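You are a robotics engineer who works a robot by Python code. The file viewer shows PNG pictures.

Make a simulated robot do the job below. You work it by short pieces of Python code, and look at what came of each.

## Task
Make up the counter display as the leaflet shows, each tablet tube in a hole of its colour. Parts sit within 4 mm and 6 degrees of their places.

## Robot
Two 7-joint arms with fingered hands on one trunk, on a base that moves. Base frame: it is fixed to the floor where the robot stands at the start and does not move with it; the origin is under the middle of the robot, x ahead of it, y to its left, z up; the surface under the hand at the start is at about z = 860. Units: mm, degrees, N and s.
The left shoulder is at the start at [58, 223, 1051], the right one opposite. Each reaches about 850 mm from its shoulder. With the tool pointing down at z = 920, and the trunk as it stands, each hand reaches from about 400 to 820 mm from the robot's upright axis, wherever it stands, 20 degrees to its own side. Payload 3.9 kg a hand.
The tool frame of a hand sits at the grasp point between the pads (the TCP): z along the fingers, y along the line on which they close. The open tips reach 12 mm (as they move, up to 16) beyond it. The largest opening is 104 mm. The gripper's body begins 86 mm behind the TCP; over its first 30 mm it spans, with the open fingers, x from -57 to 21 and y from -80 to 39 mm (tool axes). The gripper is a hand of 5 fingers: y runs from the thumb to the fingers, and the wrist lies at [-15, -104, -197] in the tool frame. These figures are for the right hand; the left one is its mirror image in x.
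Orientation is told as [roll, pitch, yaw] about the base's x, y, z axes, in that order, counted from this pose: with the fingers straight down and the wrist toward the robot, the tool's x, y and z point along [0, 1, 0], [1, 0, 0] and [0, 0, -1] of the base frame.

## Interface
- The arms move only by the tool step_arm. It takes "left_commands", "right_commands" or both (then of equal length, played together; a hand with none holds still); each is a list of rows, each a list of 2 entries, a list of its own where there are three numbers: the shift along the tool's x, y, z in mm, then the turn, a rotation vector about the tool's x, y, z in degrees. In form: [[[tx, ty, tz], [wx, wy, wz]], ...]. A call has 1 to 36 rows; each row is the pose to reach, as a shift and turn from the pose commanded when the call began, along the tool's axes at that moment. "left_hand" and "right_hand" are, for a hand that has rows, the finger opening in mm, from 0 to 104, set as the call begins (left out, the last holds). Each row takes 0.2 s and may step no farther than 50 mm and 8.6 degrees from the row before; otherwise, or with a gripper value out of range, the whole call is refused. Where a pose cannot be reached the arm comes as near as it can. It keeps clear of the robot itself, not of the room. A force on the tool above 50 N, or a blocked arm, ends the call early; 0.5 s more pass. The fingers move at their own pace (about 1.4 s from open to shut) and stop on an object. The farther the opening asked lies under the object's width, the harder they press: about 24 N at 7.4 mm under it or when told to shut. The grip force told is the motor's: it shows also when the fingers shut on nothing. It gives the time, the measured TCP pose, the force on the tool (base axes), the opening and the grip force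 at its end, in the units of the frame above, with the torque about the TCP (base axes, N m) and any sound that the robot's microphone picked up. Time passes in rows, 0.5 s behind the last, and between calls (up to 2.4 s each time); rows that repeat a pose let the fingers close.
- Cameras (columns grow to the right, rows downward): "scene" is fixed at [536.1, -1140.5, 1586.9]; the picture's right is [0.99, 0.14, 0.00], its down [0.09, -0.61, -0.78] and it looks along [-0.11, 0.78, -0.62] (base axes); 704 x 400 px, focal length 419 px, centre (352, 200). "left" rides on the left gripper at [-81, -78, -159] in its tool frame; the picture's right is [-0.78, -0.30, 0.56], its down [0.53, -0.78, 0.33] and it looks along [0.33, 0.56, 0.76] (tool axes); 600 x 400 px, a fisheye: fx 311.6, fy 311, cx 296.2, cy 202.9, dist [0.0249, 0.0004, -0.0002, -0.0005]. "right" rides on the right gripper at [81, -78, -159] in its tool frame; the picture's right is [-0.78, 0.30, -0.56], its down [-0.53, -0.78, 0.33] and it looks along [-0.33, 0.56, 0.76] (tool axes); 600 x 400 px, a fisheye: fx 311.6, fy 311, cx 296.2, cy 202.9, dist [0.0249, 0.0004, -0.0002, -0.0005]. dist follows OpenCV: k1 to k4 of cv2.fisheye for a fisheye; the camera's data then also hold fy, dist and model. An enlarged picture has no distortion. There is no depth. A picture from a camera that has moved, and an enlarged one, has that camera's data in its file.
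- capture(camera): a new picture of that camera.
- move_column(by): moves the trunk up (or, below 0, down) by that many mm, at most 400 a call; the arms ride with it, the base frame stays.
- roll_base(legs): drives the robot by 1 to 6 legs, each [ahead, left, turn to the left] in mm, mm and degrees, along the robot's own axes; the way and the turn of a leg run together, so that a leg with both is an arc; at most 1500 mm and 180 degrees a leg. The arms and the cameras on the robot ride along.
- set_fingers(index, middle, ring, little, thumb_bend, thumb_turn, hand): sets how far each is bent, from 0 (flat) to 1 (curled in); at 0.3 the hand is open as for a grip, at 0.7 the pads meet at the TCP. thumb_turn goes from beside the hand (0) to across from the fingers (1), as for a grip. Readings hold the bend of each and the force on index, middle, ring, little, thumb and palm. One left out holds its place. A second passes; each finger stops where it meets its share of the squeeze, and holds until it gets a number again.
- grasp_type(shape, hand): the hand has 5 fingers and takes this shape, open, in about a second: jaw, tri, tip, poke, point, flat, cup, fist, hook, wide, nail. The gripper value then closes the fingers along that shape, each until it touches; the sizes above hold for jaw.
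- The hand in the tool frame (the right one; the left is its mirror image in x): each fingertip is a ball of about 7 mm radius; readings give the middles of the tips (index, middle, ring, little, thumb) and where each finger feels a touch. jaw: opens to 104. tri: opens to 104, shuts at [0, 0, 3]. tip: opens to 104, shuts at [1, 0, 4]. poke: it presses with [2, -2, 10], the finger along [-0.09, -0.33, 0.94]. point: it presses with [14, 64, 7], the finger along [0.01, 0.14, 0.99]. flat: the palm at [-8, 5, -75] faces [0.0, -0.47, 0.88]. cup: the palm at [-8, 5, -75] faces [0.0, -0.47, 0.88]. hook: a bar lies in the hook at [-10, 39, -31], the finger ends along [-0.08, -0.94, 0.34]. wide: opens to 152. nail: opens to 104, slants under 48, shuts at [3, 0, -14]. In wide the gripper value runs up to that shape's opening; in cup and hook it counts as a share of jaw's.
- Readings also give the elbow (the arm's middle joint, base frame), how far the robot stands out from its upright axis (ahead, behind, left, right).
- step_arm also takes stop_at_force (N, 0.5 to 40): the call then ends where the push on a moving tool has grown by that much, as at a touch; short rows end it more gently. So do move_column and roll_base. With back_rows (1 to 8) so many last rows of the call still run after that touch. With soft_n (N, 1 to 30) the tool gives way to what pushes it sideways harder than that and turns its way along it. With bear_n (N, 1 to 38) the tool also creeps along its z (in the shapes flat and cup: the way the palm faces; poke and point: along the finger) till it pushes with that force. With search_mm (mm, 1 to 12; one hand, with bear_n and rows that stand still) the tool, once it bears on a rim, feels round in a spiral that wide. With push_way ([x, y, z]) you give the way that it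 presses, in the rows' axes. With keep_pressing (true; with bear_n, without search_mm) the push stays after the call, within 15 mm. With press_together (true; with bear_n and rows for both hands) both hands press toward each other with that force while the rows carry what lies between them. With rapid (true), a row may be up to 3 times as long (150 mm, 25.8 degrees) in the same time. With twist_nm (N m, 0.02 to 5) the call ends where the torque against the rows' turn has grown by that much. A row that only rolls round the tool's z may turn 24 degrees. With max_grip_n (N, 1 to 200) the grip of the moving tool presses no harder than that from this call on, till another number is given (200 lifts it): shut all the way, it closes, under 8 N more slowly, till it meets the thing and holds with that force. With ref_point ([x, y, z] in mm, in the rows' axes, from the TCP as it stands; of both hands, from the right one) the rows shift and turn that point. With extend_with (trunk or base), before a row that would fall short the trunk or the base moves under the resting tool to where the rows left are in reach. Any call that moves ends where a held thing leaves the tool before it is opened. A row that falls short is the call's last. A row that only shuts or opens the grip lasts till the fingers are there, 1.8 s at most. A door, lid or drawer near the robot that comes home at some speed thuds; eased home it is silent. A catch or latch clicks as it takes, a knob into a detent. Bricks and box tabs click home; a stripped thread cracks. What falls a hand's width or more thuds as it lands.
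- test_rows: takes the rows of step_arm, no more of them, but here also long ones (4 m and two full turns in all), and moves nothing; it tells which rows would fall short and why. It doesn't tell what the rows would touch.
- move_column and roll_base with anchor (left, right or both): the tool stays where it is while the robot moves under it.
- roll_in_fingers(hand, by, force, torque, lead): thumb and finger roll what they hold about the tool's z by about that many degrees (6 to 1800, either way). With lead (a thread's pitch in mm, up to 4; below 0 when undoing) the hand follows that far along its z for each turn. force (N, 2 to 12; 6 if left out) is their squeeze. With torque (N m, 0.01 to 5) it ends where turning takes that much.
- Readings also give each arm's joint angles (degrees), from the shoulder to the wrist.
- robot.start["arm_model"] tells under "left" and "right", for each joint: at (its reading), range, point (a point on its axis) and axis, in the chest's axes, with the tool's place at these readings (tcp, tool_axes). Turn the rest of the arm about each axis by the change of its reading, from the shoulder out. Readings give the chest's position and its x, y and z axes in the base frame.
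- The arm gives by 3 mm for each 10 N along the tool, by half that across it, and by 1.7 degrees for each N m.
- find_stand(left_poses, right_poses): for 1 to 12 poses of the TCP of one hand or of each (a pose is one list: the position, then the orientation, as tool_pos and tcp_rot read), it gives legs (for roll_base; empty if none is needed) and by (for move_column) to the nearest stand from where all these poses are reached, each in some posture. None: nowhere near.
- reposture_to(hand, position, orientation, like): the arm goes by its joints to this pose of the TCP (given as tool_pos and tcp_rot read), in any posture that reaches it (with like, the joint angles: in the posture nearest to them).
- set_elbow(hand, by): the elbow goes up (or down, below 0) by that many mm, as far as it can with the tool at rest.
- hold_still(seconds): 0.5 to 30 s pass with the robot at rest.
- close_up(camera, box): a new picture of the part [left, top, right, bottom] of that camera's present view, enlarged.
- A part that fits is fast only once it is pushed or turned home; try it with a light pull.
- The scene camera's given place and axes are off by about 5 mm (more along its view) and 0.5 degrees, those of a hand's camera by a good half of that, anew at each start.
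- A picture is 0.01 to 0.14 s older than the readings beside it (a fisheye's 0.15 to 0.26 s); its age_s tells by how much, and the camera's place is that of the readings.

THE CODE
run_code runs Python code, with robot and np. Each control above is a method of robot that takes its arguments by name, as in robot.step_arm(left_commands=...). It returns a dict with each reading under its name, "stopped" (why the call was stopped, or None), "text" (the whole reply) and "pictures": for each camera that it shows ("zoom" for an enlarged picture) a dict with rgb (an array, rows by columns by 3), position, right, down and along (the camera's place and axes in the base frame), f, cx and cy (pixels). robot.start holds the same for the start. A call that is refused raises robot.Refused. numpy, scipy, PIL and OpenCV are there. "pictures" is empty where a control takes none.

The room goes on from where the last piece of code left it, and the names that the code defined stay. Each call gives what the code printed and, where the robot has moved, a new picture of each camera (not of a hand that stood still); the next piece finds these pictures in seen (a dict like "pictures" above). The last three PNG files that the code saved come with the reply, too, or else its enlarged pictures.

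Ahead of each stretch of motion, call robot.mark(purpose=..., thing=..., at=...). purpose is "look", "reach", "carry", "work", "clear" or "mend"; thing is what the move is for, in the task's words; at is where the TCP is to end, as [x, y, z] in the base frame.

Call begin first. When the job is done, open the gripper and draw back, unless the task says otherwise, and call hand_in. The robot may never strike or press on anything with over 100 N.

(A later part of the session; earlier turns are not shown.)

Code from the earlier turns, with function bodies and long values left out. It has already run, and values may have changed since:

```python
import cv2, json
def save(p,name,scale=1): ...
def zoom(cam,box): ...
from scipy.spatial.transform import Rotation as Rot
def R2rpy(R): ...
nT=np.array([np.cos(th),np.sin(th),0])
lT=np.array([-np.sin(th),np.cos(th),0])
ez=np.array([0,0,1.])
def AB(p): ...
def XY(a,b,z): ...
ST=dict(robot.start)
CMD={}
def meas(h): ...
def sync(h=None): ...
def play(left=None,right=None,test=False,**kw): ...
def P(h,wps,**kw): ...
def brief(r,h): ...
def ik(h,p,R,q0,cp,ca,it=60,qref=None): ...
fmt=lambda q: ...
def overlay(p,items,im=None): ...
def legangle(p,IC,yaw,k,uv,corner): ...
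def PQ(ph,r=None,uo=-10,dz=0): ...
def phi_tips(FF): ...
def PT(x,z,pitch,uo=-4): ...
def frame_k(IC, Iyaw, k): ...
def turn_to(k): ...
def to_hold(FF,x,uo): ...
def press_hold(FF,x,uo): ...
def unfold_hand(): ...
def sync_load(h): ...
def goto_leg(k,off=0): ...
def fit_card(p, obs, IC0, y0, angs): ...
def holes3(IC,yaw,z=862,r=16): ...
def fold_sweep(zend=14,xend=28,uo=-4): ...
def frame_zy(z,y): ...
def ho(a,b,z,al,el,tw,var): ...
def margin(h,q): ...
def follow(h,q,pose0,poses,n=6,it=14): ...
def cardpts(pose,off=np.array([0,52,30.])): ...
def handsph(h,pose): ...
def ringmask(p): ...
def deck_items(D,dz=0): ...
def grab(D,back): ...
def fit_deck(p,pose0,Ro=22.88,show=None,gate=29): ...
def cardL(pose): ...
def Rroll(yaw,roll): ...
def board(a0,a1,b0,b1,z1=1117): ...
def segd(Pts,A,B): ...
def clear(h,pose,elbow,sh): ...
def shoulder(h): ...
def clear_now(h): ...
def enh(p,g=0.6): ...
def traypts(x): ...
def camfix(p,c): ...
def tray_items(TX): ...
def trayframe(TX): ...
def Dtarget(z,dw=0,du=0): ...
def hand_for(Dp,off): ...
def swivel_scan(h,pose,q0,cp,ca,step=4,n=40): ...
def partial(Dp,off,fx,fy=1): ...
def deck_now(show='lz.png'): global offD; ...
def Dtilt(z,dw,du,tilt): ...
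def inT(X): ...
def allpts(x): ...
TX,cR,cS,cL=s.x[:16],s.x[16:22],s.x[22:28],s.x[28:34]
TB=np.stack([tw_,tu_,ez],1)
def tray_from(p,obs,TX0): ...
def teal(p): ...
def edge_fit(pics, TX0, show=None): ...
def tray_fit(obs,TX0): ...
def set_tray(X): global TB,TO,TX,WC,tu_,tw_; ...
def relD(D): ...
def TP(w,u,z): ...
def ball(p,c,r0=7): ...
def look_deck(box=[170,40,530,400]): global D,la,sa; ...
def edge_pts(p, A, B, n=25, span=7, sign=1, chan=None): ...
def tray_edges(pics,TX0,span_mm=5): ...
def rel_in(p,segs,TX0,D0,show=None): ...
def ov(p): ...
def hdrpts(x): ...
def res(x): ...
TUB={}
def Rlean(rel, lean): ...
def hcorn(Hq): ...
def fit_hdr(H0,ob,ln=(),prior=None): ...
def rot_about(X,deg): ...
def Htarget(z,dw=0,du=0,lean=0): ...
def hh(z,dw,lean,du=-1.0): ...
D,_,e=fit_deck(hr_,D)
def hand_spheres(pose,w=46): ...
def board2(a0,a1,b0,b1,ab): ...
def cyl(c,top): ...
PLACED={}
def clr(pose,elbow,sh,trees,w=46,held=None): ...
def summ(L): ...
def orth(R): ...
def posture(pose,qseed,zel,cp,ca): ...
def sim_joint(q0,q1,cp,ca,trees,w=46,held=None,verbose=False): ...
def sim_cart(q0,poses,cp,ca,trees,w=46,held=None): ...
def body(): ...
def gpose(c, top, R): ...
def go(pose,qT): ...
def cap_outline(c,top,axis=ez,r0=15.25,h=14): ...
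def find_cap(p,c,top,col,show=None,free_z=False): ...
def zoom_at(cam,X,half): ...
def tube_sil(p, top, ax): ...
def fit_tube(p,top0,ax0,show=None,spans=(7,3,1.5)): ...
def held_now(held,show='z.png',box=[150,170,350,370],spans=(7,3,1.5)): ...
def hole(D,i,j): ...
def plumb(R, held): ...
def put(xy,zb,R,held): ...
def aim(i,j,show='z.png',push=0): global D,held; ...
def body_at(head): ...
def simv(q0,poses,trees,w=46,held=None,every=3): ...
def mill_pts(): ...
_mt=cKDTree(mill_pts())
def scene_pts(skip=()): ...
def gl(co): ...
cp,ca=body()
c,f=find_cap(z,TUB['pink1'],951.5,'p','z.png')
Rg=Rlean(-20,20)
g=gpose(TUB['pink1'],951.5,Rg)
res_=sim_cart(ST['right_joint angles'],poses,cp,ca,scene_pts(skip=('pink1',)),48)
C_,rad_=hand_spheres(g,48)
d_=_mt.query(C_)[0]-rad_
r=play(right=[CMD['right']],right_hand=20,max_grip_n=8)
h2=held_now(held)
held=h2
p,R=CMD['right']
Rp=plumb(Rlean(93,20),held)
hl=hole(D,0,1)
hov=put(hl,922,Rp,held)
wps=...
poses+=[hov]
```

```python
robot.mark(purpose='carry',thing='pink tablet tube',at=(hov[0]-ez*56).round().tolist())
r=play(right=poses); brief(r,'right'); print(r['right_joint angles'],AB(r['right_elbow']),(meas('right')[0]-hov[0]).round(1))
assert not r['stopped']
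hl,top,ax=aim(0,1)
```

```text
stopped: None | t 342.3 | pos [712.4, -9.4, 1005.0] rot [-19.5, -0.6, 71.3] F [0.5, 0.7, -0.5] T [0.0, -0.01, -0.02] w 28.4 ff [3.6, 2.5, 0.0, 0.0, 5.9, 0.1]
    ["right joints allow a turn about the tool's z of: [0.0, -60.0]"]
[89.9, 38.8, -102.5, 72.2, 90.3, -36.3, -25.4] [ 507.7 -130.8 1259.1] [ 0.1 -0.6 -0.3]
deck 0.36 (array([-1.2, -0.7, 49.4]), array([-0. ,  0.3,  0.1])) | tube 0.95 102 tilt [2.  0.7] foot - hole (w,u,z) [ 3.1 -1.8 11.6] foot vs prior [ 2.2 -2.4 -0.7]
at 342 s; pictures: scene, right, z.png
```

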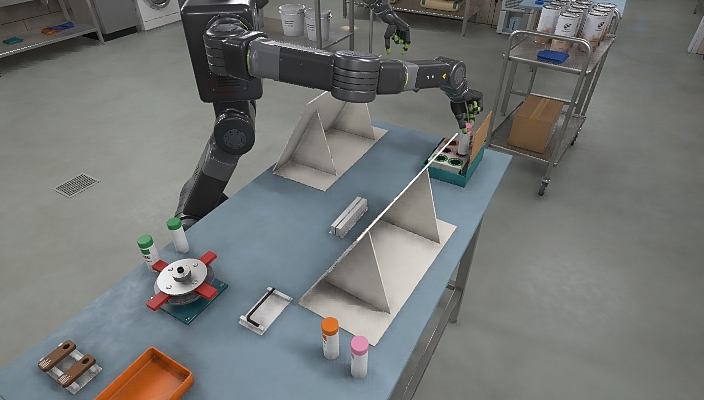

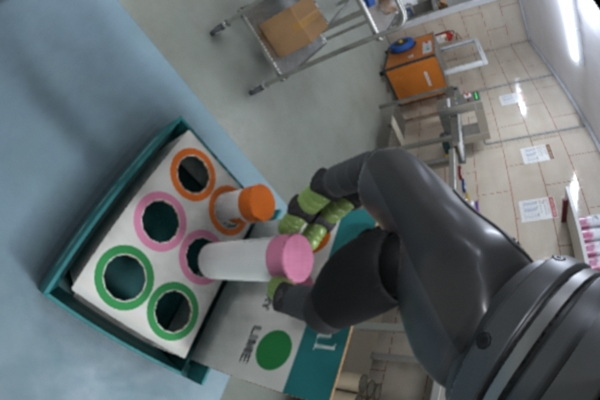

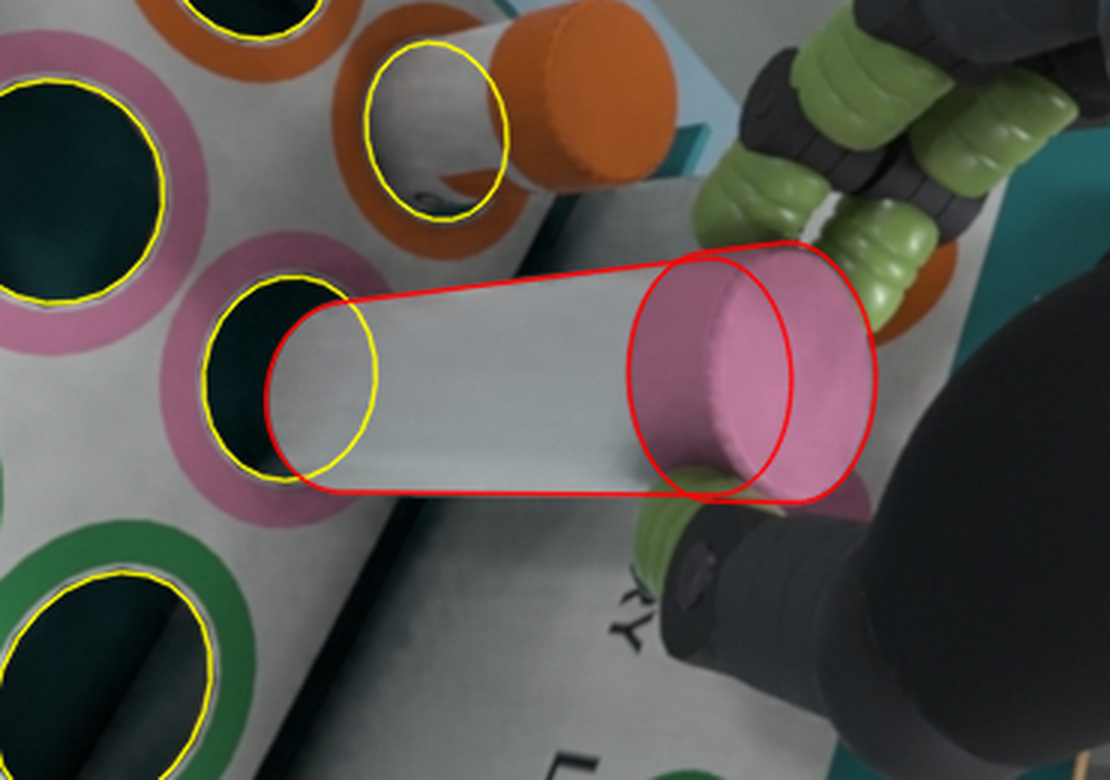

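```python
def centre(i,j,dz,n=3):
    pm,Rm=meas('right'); pc,Rc=CMD['right']
    Rn=plumb(Rm,held); tgt=put(hole(D,i,j),hole(D,i,j)[2]+dz,Rn,held)
    tgt=(tgt[0]+(pc-pm),(Rc@Rm.T)@Rn)
    return P('right',[tgt],n=n)+[tgt]
poses=centre(0,1,4.5)
print(sim_cart(ST['right_joint angles'],poses+[(poses[-1][0]-ez*50,poses[-1][1])],cp,ca,scene_pts(skip=('pink1',)),30)[0])
r=play(right=poses); brief(r,'right')
hl,top,ax=aim(0,1)
```

```text
{'own': (87, 187), 'mill': (98, 129), 'hdr': (94, 6), 'tubes': (191, -5), 'low': (187, 27)}
stopped: None | t 343.5 | pos [713.7, -6.6, 997.3] rot [-17.6, 0.0, 71.4] F [0.8, 0.6, 0.1] T [0.02, -0.01, -0.03] w 28.4 ff [3.7, 2.5, 0.0, 0.0, 6.0, 0.0]
    ["right joints allow a turn about the tool's z of: [0.0, -50.0]"]
deck 0.36 (array([-1.3,  1.2, 49.4]), array([-0.1,  0.1,  0. ])) | tube 0.93 102 tilt [ 0.3 -0. ] foot - hole (w,u,z) [ 0.5 -2.4  4.6] foot vs prior [-0.1 -0.8  0.6]
at 343 s; pictures: scene, right, z.png
```

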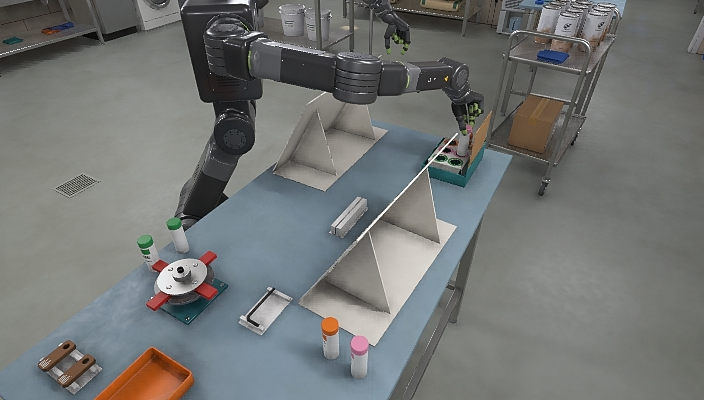

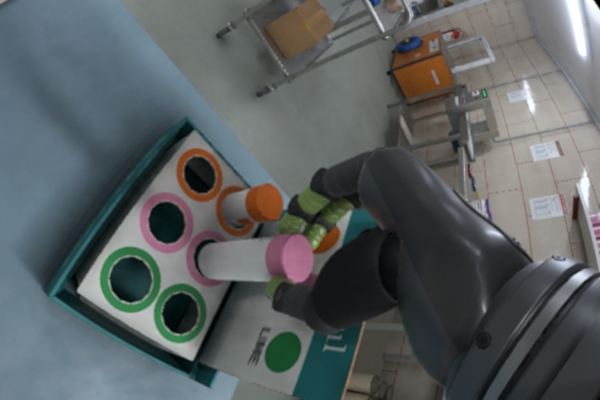

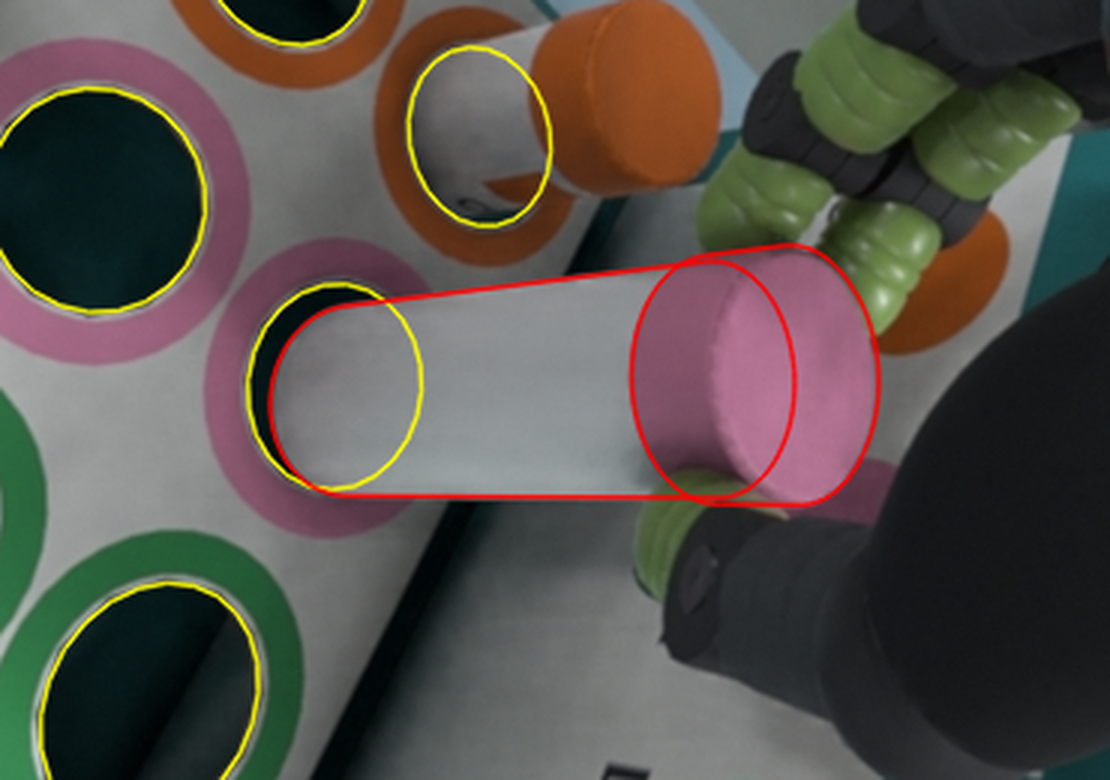

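```python
z=zoom('right',[250,150,390,290]); pm,Rm=meas('right')
C_,rad_=hand_spheres((pm,Rm),28.4); im=z['rgb'].copy()
for c_,r_ in list(zip(C_,rad_))[:10]:
    d_=c_-z['position']; d_/=np.linalg.norm(d_); e1=np.cross(d_,ez); e1/=np.linalg.norm(e1); e2=np.cross(d_,e1); th=np.linspace(0,2*np.pi,40)
    im=overlay(z,[(c_+r_*(np.cos(th)[:,None]*e1+np.sin(th)[:,None]*e2),(255,255,0))],im)
save(im,'z.png',1.5)
trees=scene_pts(skip=('pink1',)); qn=np.array(ST['right_joint angles'])
hl=hole(D,0,1)
for rel in(93,110,120,130,138,145):
  for lean in (17.5,):
    Rn=Rot.from_euler('z',rel-93,degrees=True).as_matrix()@plumb(Rm,held)
    pe=put(hl,hl[2]-45.3,Rn,held); q,e,pts=ik('right',*pe,qn,cp,ca,it=30)
    print(rel,pe[0].round(),'e%.1f'%e,q.round(),AB(pts[3]).round(),[{k:np.round(v).astype(int).tolist() for k,v in clr(pe,pts[3],pts[1],trees,w).items() if k in('hdr','tubes','own','mill')} for w in(28.4,40)])
```

```text
93 [714.  -4. 947.] e0.0 [ 72.  35. -81.  64.  81. -43. -33.] [ 495. -117. 1183.] [{'own': [68, 195], 'mill': [92, 130], 'hdr': [93, 6], 'tubes': [190, -7]}, {'own': [68, 195], 'mill': [92, 130], 'hdr': [93, 6], 'tubes': [190, -7]}]
110 [714.  -4. 947.] e0.0 [ 69.  32. -71.  54.  95. -52. -66.] [ 490. -103. 1169.] [{'own': [56, 225], 'mill': [76, 114], 'hdr': [78, 11], 'tubes': [191, -7]}, {'own': [56, 225], 'mill': [76, 114], 'hdr': [78, 11], 'tubes': [191, -6]}]
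120 [714.  -4. 947.] e0.0 [ 69.  28. -66.  46.  99. -60. -82.] [ 485.  -84. 1166.] [{'own': [48, 246], 'mill': [72, 111], 'hdr': [71, 15], 'tubes': [191, -4]}, {'own': [48, 246], 'mill': [72, 111], 'hdr': [71, 15], 'tubes': [191, -6]}]
130 [714.  -3. 947.] e0.0 [ 70.  23. -62.  34. 102. -69. -98.] [ 479.  -56. 1171.] [{'own': [42, 269], 'mill': [75, 112], 'hdr': [66, 13], 'tubes': [190, 1]}, {'own': [42, 269], 'mill': [75, 112], 'hdr': [66, 13], 'tubes': [190, 1]}]
138 [714.  -3. 947.] e0.0 [  74.   16.  -60.   17.  102.  -77. -113.] [ 467.  -14. 1188.] [{'own': [46, 271], 'mill': [88, 103], 'hdr': [64, 7], 'tubes': [189, 6]}, {'own': [46, 267], 'mill': [88, 103], 'hdr': [64, 7], 'tubes': [189, 6]}]
145 [714.  -3. 947.] e13.4 [  74.   17.  -63.   19.  104.  -81. -118.] [ 469.  -19. 1188.] [{'own': [47, 269], 'mill': [85, 98], 'hdr': [64, 2], 'tubes': [188, 10]}, {'own': [47, 265], 'mill': [85, 98], 'hdr': [64, 2], 'tubes': [188, 10]}]
at 343 s; pictures: z.png
```

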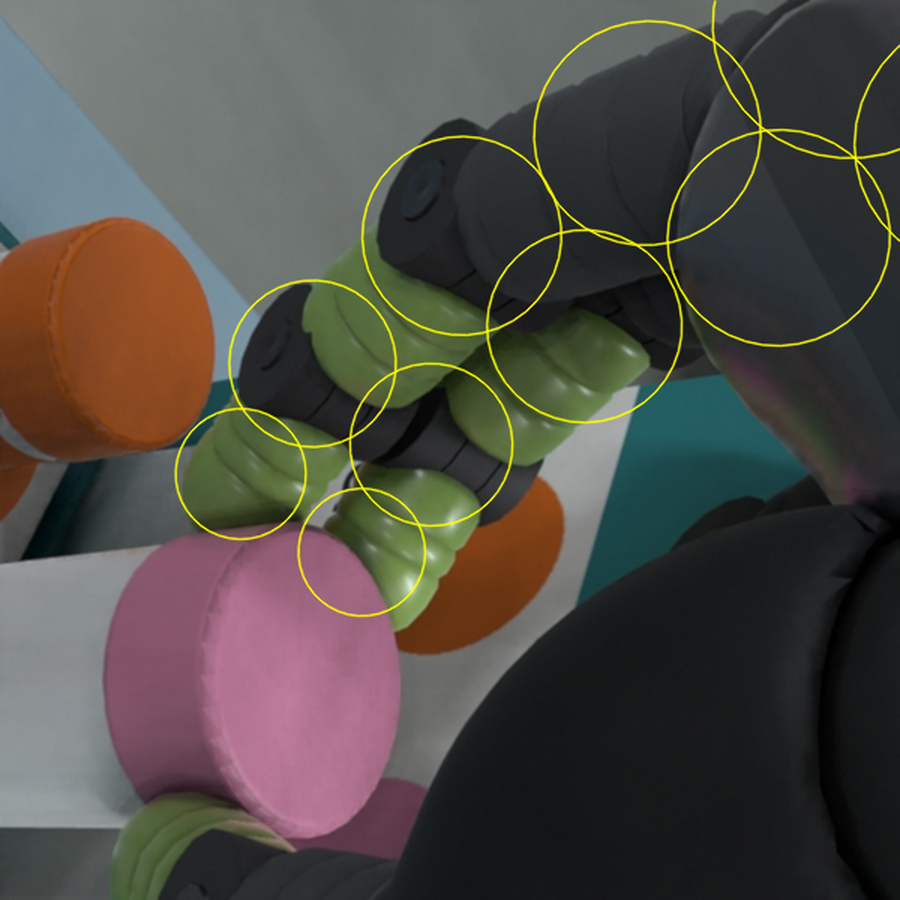

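```python
pm,Rm=meas('right'); pc,Rc=CMD['right']; hl=hole(D,0,1)
Rn=Rot.from_euler('z',37,degrees=True).as_matrix()@plumb(Rm,held)
tgt=put(hl,hl[2]+5,Rn,held); tgt=(tgt[0]+(pc-pm),(Rc@Rm.T)@Rn)
poses=P('right',[tgt],n=7)+[tgt]
down=[(tgt[0]-ez*d_,tgt[1]) for d_ in(15,30,45,53)]
t=play(right=poses+down,test=True); print(t)
simv(ST['right_joint angles'],poses+down,trees,30,None,every=2)
```

```text
every row is in reach
right fingertips at the last pose, as now bent (base frame): [[700.0, 13.0, 940.0], [716.0, 18.0, 945.0], [720.0, -7.0, 1015.0], [729.0, -5.0, 1025.0], [721.0, -23.0, 944.0]]
0 [665. 257. 998.] e0 q [ 87.  37. -99.  66.  99. -39. -37.] el [ 506. -120. 1247.] {'own': 99, 'mill': 112, 'hdr': 11, 'tubes': 34, 'low': 77}
2 [665. 258. 998.] e0 q [ 84.  36. -92.  60. 109. -46. -60.] el [ 504. -113. 1233.] {'own': 91, 'mill': 99, 'hdr': 15, 'tubes': 36, 'low': 77}
4 [665. 259. 999.] e0 q [ 82.  32. -87.  50. 117. -57. -81.] el [ 500.  -94. 1223.] {'own': 81, 'mill': 91, 'hdr': 19, 'tubes': 37, 'low': 77}
6 [665. 260. 999.] e0 q [ 81.  28. -84.  40. 120. -66. -94.] el [ 494.  -70. 1220.] {'own': 74, 'mill': 91, 'hdr': 20, 'tubes': 38, 'low': 77}
8 [665. 260. 984.] e0 q [ 80.  27. -84.  39. 121. -65. -96.] el [ 492.  -68. 1213.] {'own': 70, 'mill': 86, 'hdr': 18, 'tubes': 24, 'low': 62}
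10 [665. 260. 954.] e0 q [ 77.  25. -84.  35. 121. -64. -99.] el [ 487.  -60. 1198.] {'own': 60, 'mill': 77, 'hdr': 13, 'tubes': 2, 'low': 32}
11 [665. 260. 946.] e0 q [  76.   25.  -83.   34.  121.  -63. -100.] el [ 485.  -57. 1194.] {'own': 57, 'mill': 76, 'hdr': 13, 'tubes': 1, 'low': 24}
{'own': (57, 196), 'mill': (76, 112), 'hdr': (64, 11), 'tubes': (188, 1), 'low': (184, 24)}
at 343 s; pictures: scene
```

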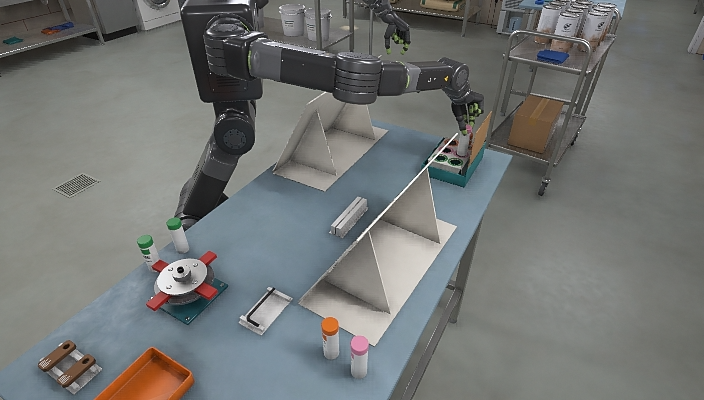

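```python
r=play(right=poses); brief(r,'right'); print(r['right_joint angles'],AB(r['right_elbow']),(meas('right')[0]-tgt[0]).round(1))
hl,top,ax=aim(0,1)
```

```text
stopped: None | t 345.3 | pos [714.1, -3.9, 998.4] rot [-17.2, 0.0, 108.2] F [0.6, 0.0, -0.6] T [-0.05, 0.01, -0.01] w 27.9 ff [3.4, 2.5, 0.1, 0.0, 5.6, 0.1]
    ["right joints allow a turn about the tool's z of: [40.0, -10.0]"]
[80.1, 28.3, -82.2, 41.3, 118.5, -65.4, -93.5] [ 493.2  -75.8 1219.5] [ 0.6 -0.8 -0.2]
deck 0.39 (array([-2.9,  0.9, 49.5]), array([0.4, 0.1, 0.4])) | tube 0.95 100 tilt [-1.1 -3.9] foot - hole (w,u,z) [-1.3 -5.9  5. ] foot vs prior [-3.1 -5.5 -0.3]
at 345 s; pictures: scene, right, z.png
```

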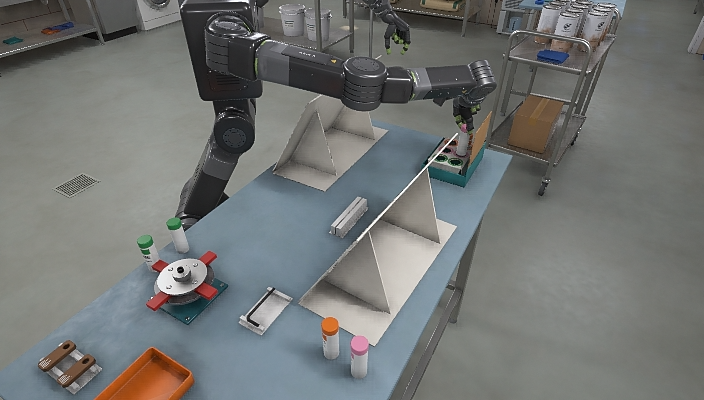

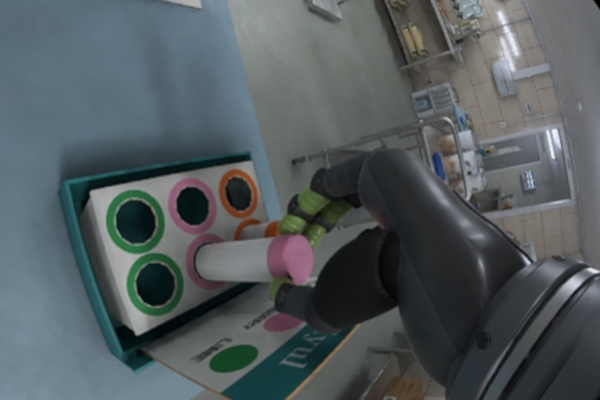

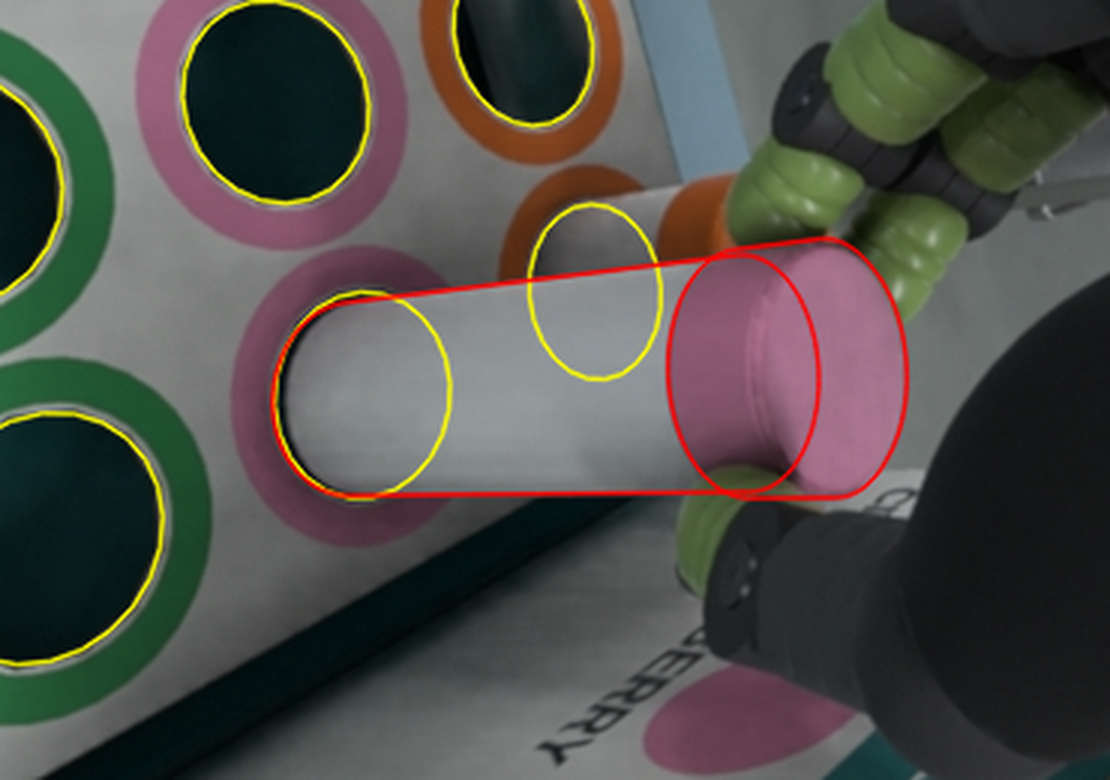

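```python
za=zoom('right',[180,205,330,315]); save(za['rgb'],'a.png',1.6)
zs=zoom('scene',[420,100,500,190]); save(zs['rgb'],'b.png',1.6)
print(za['rgb'].shape, ST['right_fingertips'],ST['right_touch'],held)
```

```text
(600, 600, 3) [[9.4, 19.9, 3.1], [-7.2, 19.9, 4.2], [-25.8, -5.2, -65.4], [-36.3, -5.5, -70.6], [-1.1, -20.5, 1.9]] [[6.7, 16.2, 4.4], [-7.5, 16.2, 2.7], None, None, [0.4, -14.1, 2.0]] (array([-0.6,  0.6, -8.3]), array([ 0.4, -0. ,  0.9]))
at 345 s; pictures: a.png, b.png
```

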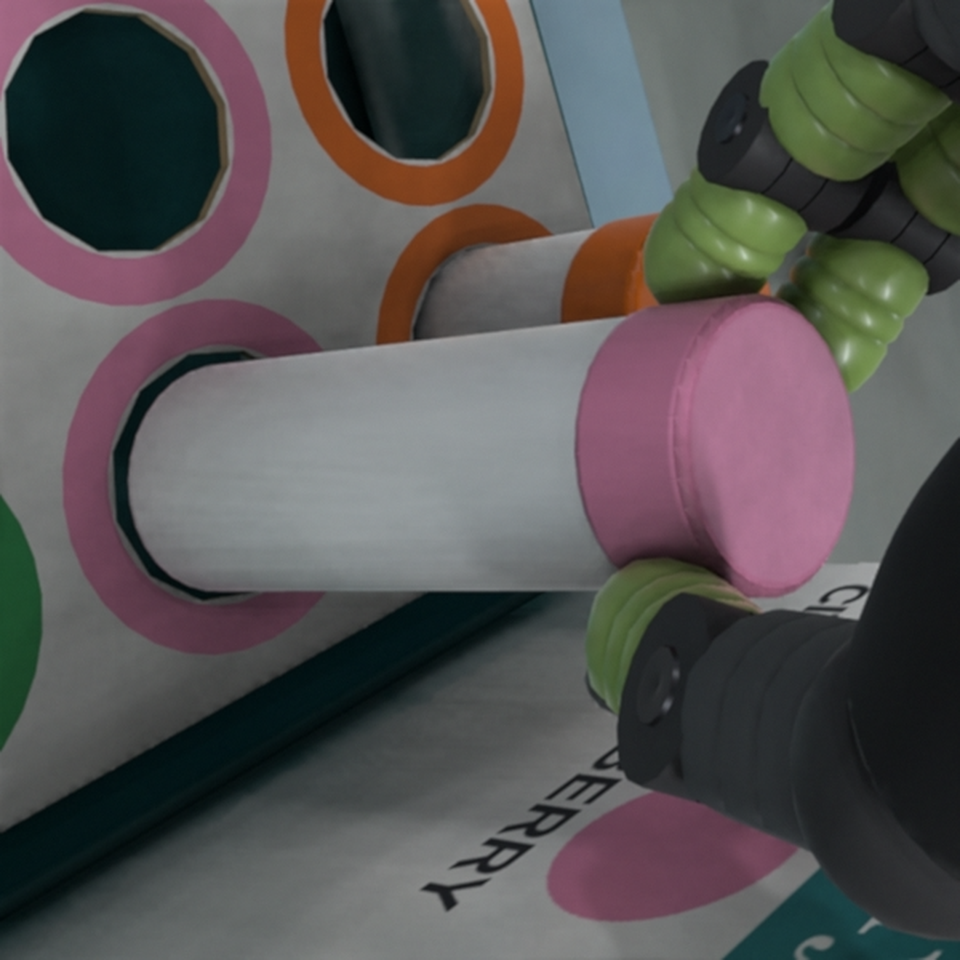

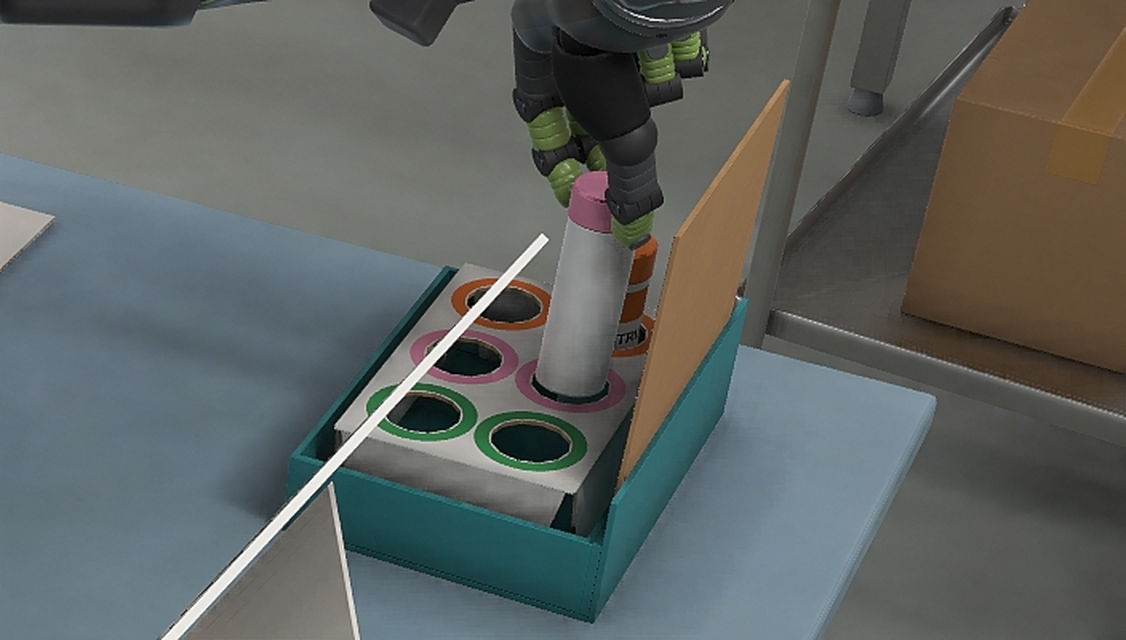

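```python
pm,Rm=meas('right'); za=zoom('right',[180,205,330,315])
for dx in(0,-1.5,-3,-4.5):
    a0=held[1]+np.array([dx/92,0,0]); a0/=np.linalg.norm(a0)
    top,ax,f,n=fit_tube(za,pm+Rm@held[0],Rm@a0,f'a.png' if dx==-3 else None,(1.2,0.8,0.6))
    print(dx,f,n,((top-pm)@Rm).round(1),np.degrees(ax@TB)[:2].round(1),((top+ax*92-hole(D,0,1))@TB).round(1))
zs=camfix(zoom('scene',[440,115,485,165]),cS)
im=zs['rgb'].copy()
for Hh in tube_sil(zs,top,ax): cv2.polylines(im,[(Hh[:,0]*16).astype(np.int32)],True,(255,0,0),1,cv2.LINE_AA,4)
for Hh in tube_sil(zs,top+ax*92+ez*92,-ez): cv2.polylines(im,[(Hh[:,0]*16).astype(np.int32)],True,(0,255,0),1,cv2.LINE_AA,4)
im=overlay(zs,deck_items(D)[:6],im); save(im,'b.png',1.8)
```

```text
0 0.97 105 [-0.9  0.7 -7.7] [-1.2 -3.9] [-1.2 -5.4  4.6]
-1.5 0.98 108 [-0.9  0.8 -7.5] [-0.8 -2.6] [-0.5 -3.2  4.2]
-3 0.99 107 [-0.9  0.8 -7.4] [-0.8 -2.6] [-0.5 -3.1  4.2]
-4.5 0.99 104 [-0.9  0.9 -7.4] [-0.7 -2.6] [-0.4 -3.1  4.1]
at 345 s; pictures: a.png, b.png
```

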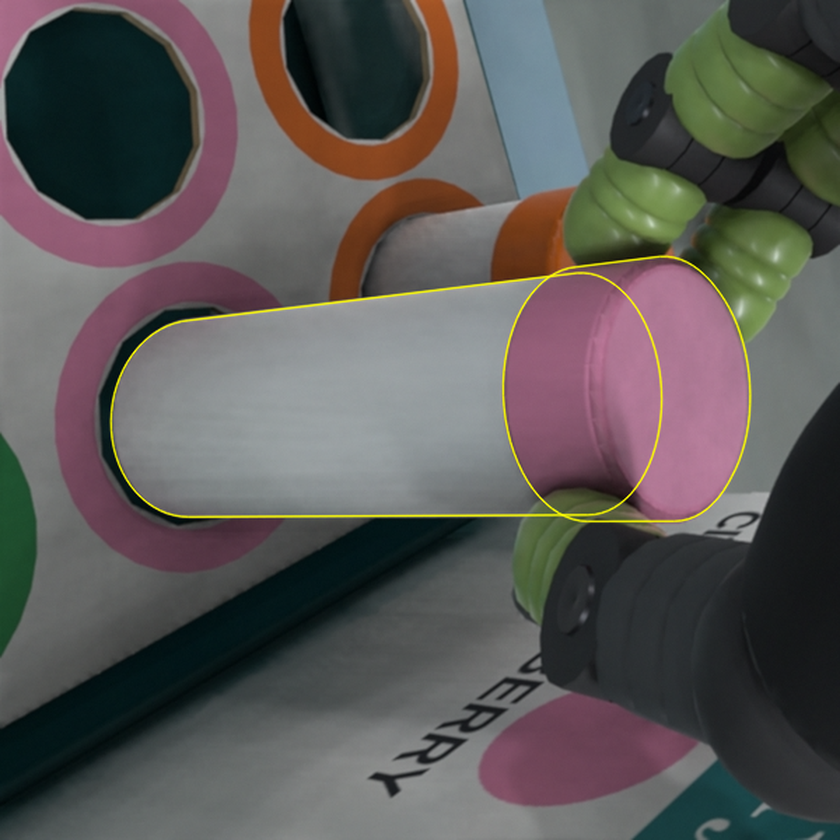

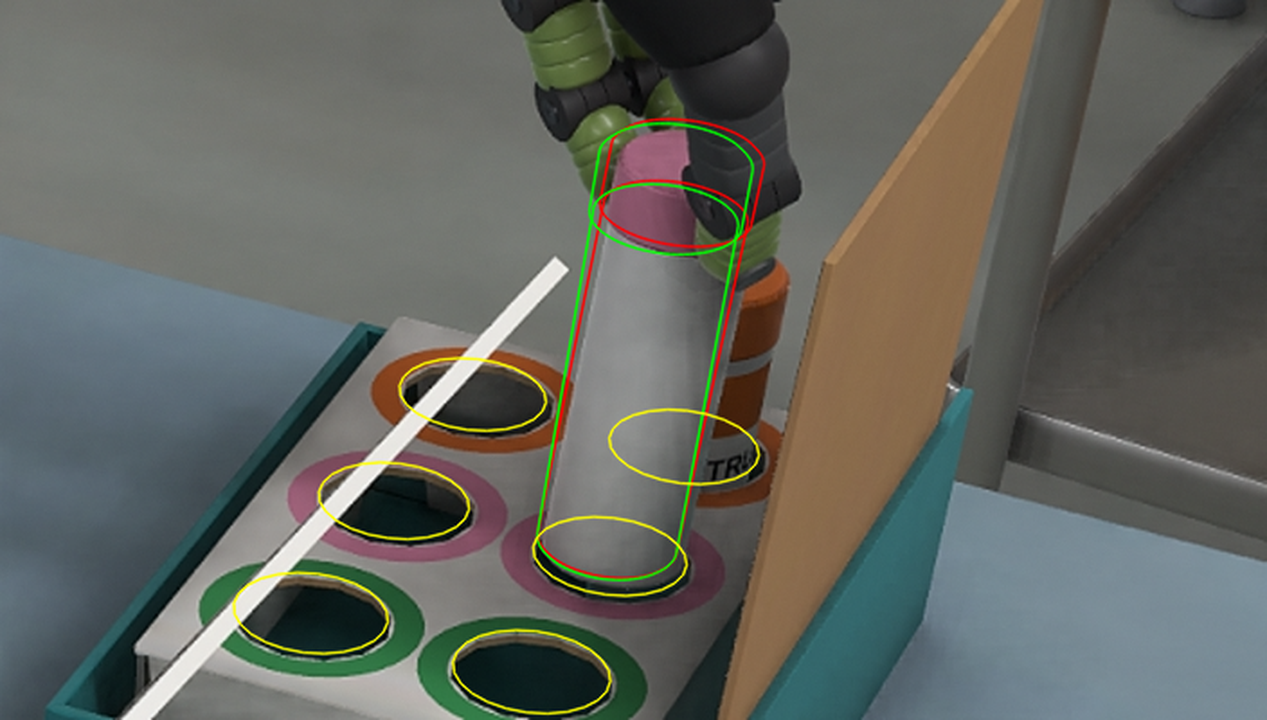

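```python
held=((top-pm)@Rm,ax@Rm)
def aimed(i,j,dz,off=(0,0)):
    pm,Rm=meas('right'); pc,Rc=CMD['right']; hl=hole(D,i,j)+TB[:,0]*off[0]+TB[:,1]*off[1]
    Rn=plumb(Rm,held); t_=put(hl,hl[2]+dz,Rn,held)
    return (t_[0]+(pc-pm),(Rc@Rm.T)@Rn)
t1=aimed(0,1,4,(0,-0.4))
poses=P('right',[t1],n=2)+[t1]+[(t1[0]-ez*d_,t1[1]) for d_ in(2,5,8,12,16)]
r=play(right=poses,stop_at_force=1.5); brief(r,'right')
za=zoom('right',[150,180,330,340]); save(za['rgb'],'a.png',1.5)
zs=zoom('scene',[440,115,485,165]); save(zs['rgb'],'b.png',1.5)
```

```text
stopped: None | t 347.4 | pos [711.8, -5.1, 983.4] rot [-19.3, -1.4, 108.2] F [0.3, 0.5, -0.6] T [-0.01, 0.03, 0.01] w 28.0 ff [3.6, 2.5, 0.0, 0.0, 6.0, 0.0]
    ["right joints allow a turn about the tool's z of: [40.0, -20.0]"]
at 347 s; pictures: scene, right, a.png, b.png
```

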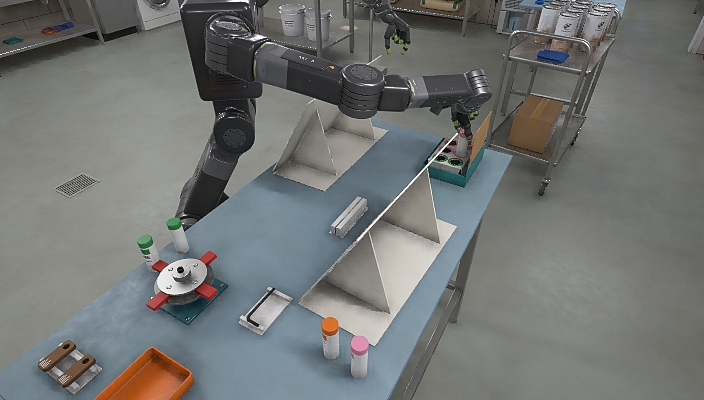

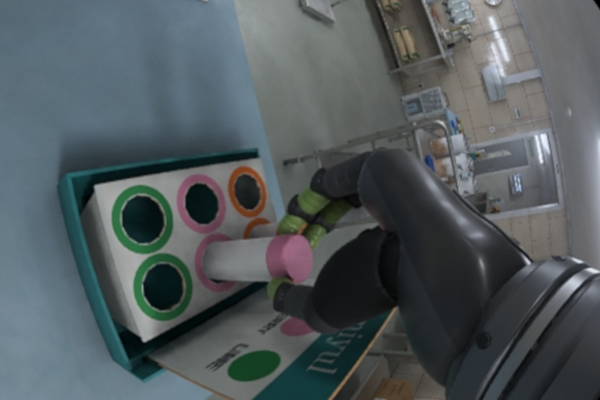

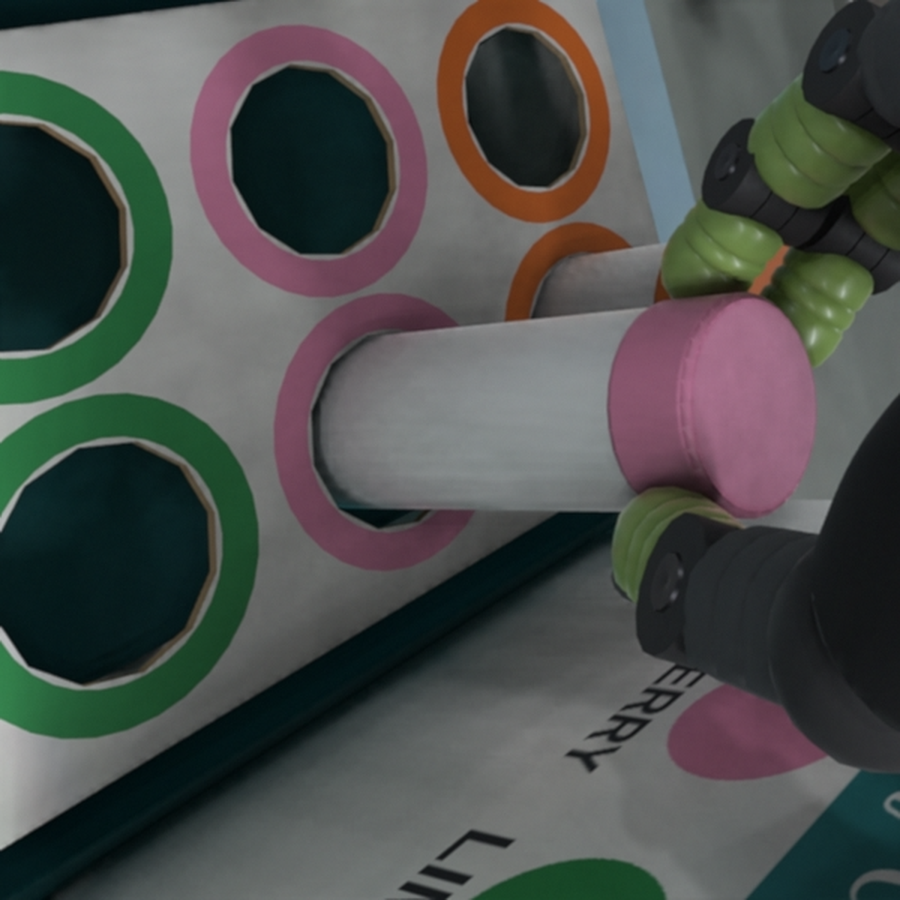

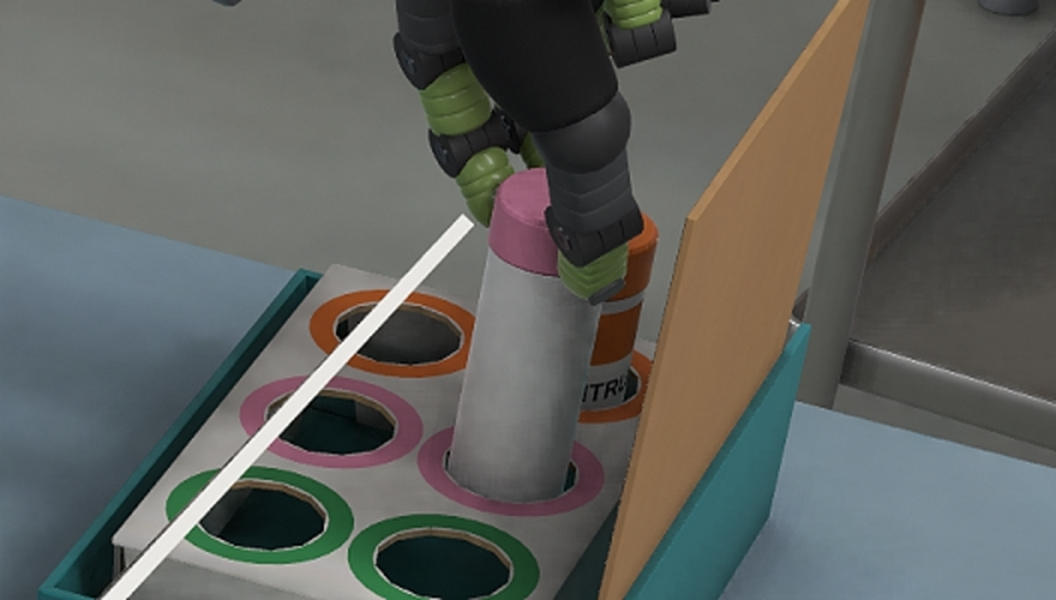

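```python
pc,Rc=CMD['right']; pm,Rm=meas('right'); sh=TB[:,0]*1.0
zs_=[979,973,967,961,956,953,951,949.5,948,946.5,945]
poses=[(pc+sh*min(1,(i+1)/2)+ez*(z_-pm[2]),Rc) for i,z_ in enumerate(zs_)]
r=play(right=poses,stop_at_force=2); brief(r,'right'); print(AB(r['right_elbow']))
za=zoom('right',[150,170,350,370]); save(za['rgb'],'a.png',1.5)
zs=zoom('scene',[440,115,485,165]); save(zs['rgb'],'b.png',1.5)
```

```text
stopped: stopped in row 10 (right hand): the force on the tool changed by as much as was asked; the commanded pose now lies on the row's line, as far along as the tool got | t 350.1 | pos [714.5, -4.9, 950.7] rot [-19.3, -1.4, 108.2] F [-0.2, -0.1, -0.1] T [0.03, 0.02, 0.0] w 28.1 ff [3.3, 3.2, 0.1, 0.0, 5.7, 0.0]
    ["right joints allow a turn about the tool's z of: [40.0, -10.0]", "stopped in row 10 (right hand): the force on the tool changed by as much as was asked; the commanded pose now lies on the row's line, as far along as the tool got"]
[ 489.1  -78.2 1195.2]
at 350 s; pictures: scene, right, a.png, b.png
```

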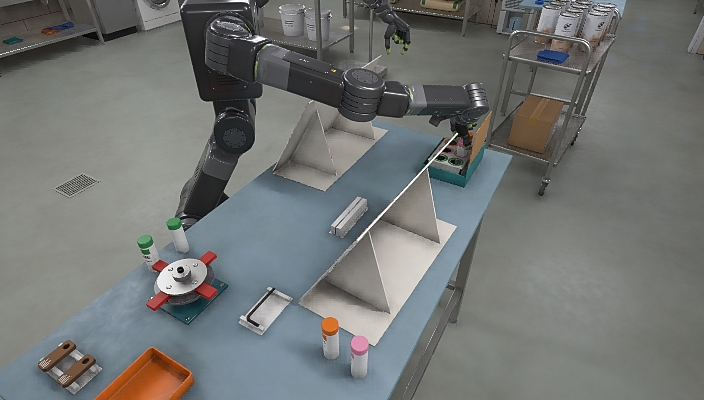

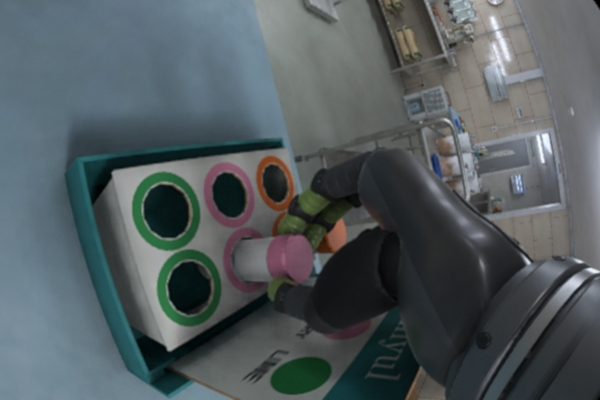

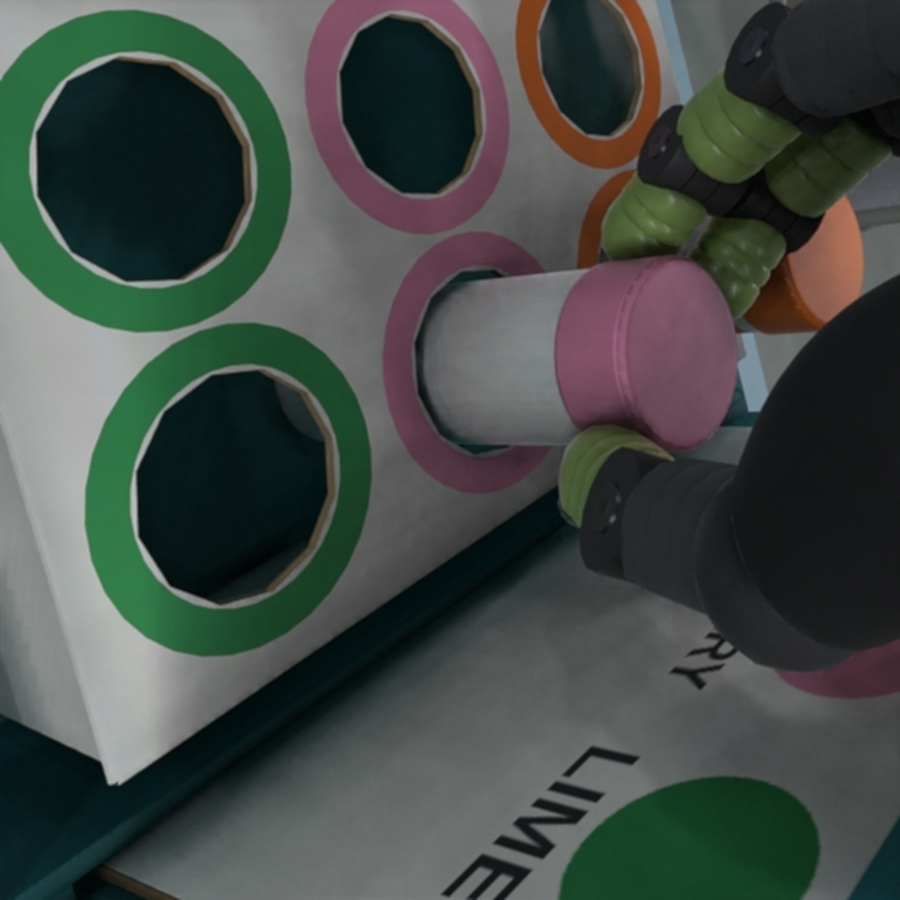

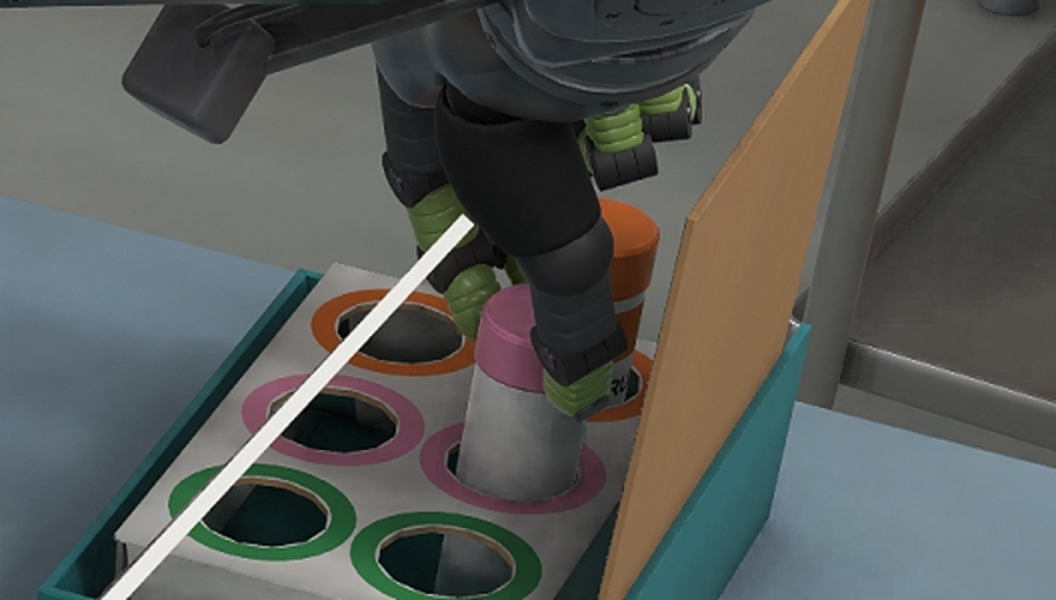

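```python
sync('right'); pc,Rc=CMD['right']
robot.mark(purpose='clear',thing='pink tablet tube',at=(pc+ez*70-nT*20).round().tolist())
r=play(right=[CMD['right']],right_hand=40,max_grip_n=200); brief(r,'right')
PLACED['pink1']=hole(D,0,1)
za=zoom('right',[150,170,350,370]); save(za['rgb'],'a.png',1.3)
cp,ca=body(); trees=scene_pts(skip=('orange2',))
qs=np.array([126.0, 134.0, -110.2, 104.5, 35.6, -77.9, 25.4])
for lean in(0,-6):
  for rel in(-30,-15,0,15,30,45,60):
    g=gpose(TUB['orange2'],951.5,Rlean(rel,lean)); q,e,pts=ik('right',*g,qs,cp,ca,it=30)
    print(lean,rel,'e%.1f'%e,q.round(),AB(pts[3]).round(),{k:np.round(v).astype(int).tolist() for k,v in clr(g,pts[3],pts[1],trees,46).items() if k in('tubes','mill')})
```

```text
stopped: None | t 351.6 | pos [714.5, -4.9, 951.0] rot [-19.3, -1.4, 108.2] F [-0.2, -0.4, 0.2] T [0.01, -0.01, -0.03] w 40.3 ff [0.0, 0.0, 0.1, 0.0, 0.0, 0.0]
    ["right joints allow a turn about the tool's z of: [40.0, -10.0]"]
0 -30 e0.0 [ 104.  117. -117.   83.   56.  -48.   52.] [ 269. -466. 1226.] {'mill': [71, 13], 'tubes': [202, 1]}
0 -15 e0.0 [ 107.  119. -117.   80.   68.  -42.   26.] [ 259. -467. 1215.] {'mill': [83, 31], 'tubes': [203, -1]}
0 0 e0.0 [ 113.  120. -117.   74.   84.  -43.   -5.] [ 259. -465. 1200.] {'mill': [94, 36], 'tubes': [198, -1]}
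0 15 e0.0 [ 121.  120. -118.   66.   96.  -51.  -33.] [ 270. -457. 1182.] {'mill': [104, 36], 'tubes': [183, 1]}
0 30 e0.0 [ 129.  117. -120.   56.  103.  -62.  -56.] [ 293. -447. 1174.] {'mill': [112, 35], 'tubes': [182, 9]}
0 45 e0.0 [ 140.  112. -127.   42.  107.  -74.  -76.] [ 329. -432. 1178.] {'mill': [117, 33], 'tubes': [189, 20]}
0 60 e16.3 [ 170.  105. -147.   19.   99.  -88.  -98.] [ 383. -399. 1190.] {'mill': [111, 30], 'tubes': [183, 22]}
-6 -30 e0.0 [ 108.  120. -117.   82.   60.  -45.   47.] [ 255. -468. 1212.] {'mill': [82, 24], 'tubes': [204, 2]}
-6 -15 e0.0 [ 112.  121. -117.   77.   76.  -43.   18.] [ 252. -466. 1200.] {'mill': [94, 40], 'tubes': [196, 0]}
-6 0 e0.0 [ 120.  121. -118.   69.   90.  -48.  -12.] [ 261. -460. 1183.] {'mill': [105, 47], 'tubes': [181, -1]}
-6 15 e0.0 [ 128.  119. -119.   59.   99.  -58.  -37.] [ 282. -450. 1172.] {'mill': [114, 47], 'tubes': [176, 1]}
-6 30 e0.0 [ 137.  114. -124.   46.  104.  -69.  -59.] [ 316. -436. 1173.] {'mill': [120, 46], 'tubes': [189, 9]}
-6 45 e0.0 [ 163.  108. -137.   25.   98.  -84.  -80.] [ 370. -406. 1179.] {'mill': [118, 44], 'tubes': [185, 16]}
-6 60 e117.9 [ 170.  102. -147.    8.   84.  -94. -100.] [ 387. -400. 1205.] {'mill': [110, 40], 'tubes': [178, 17]}
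at 352 s; pictures: scene, right, a.png
```

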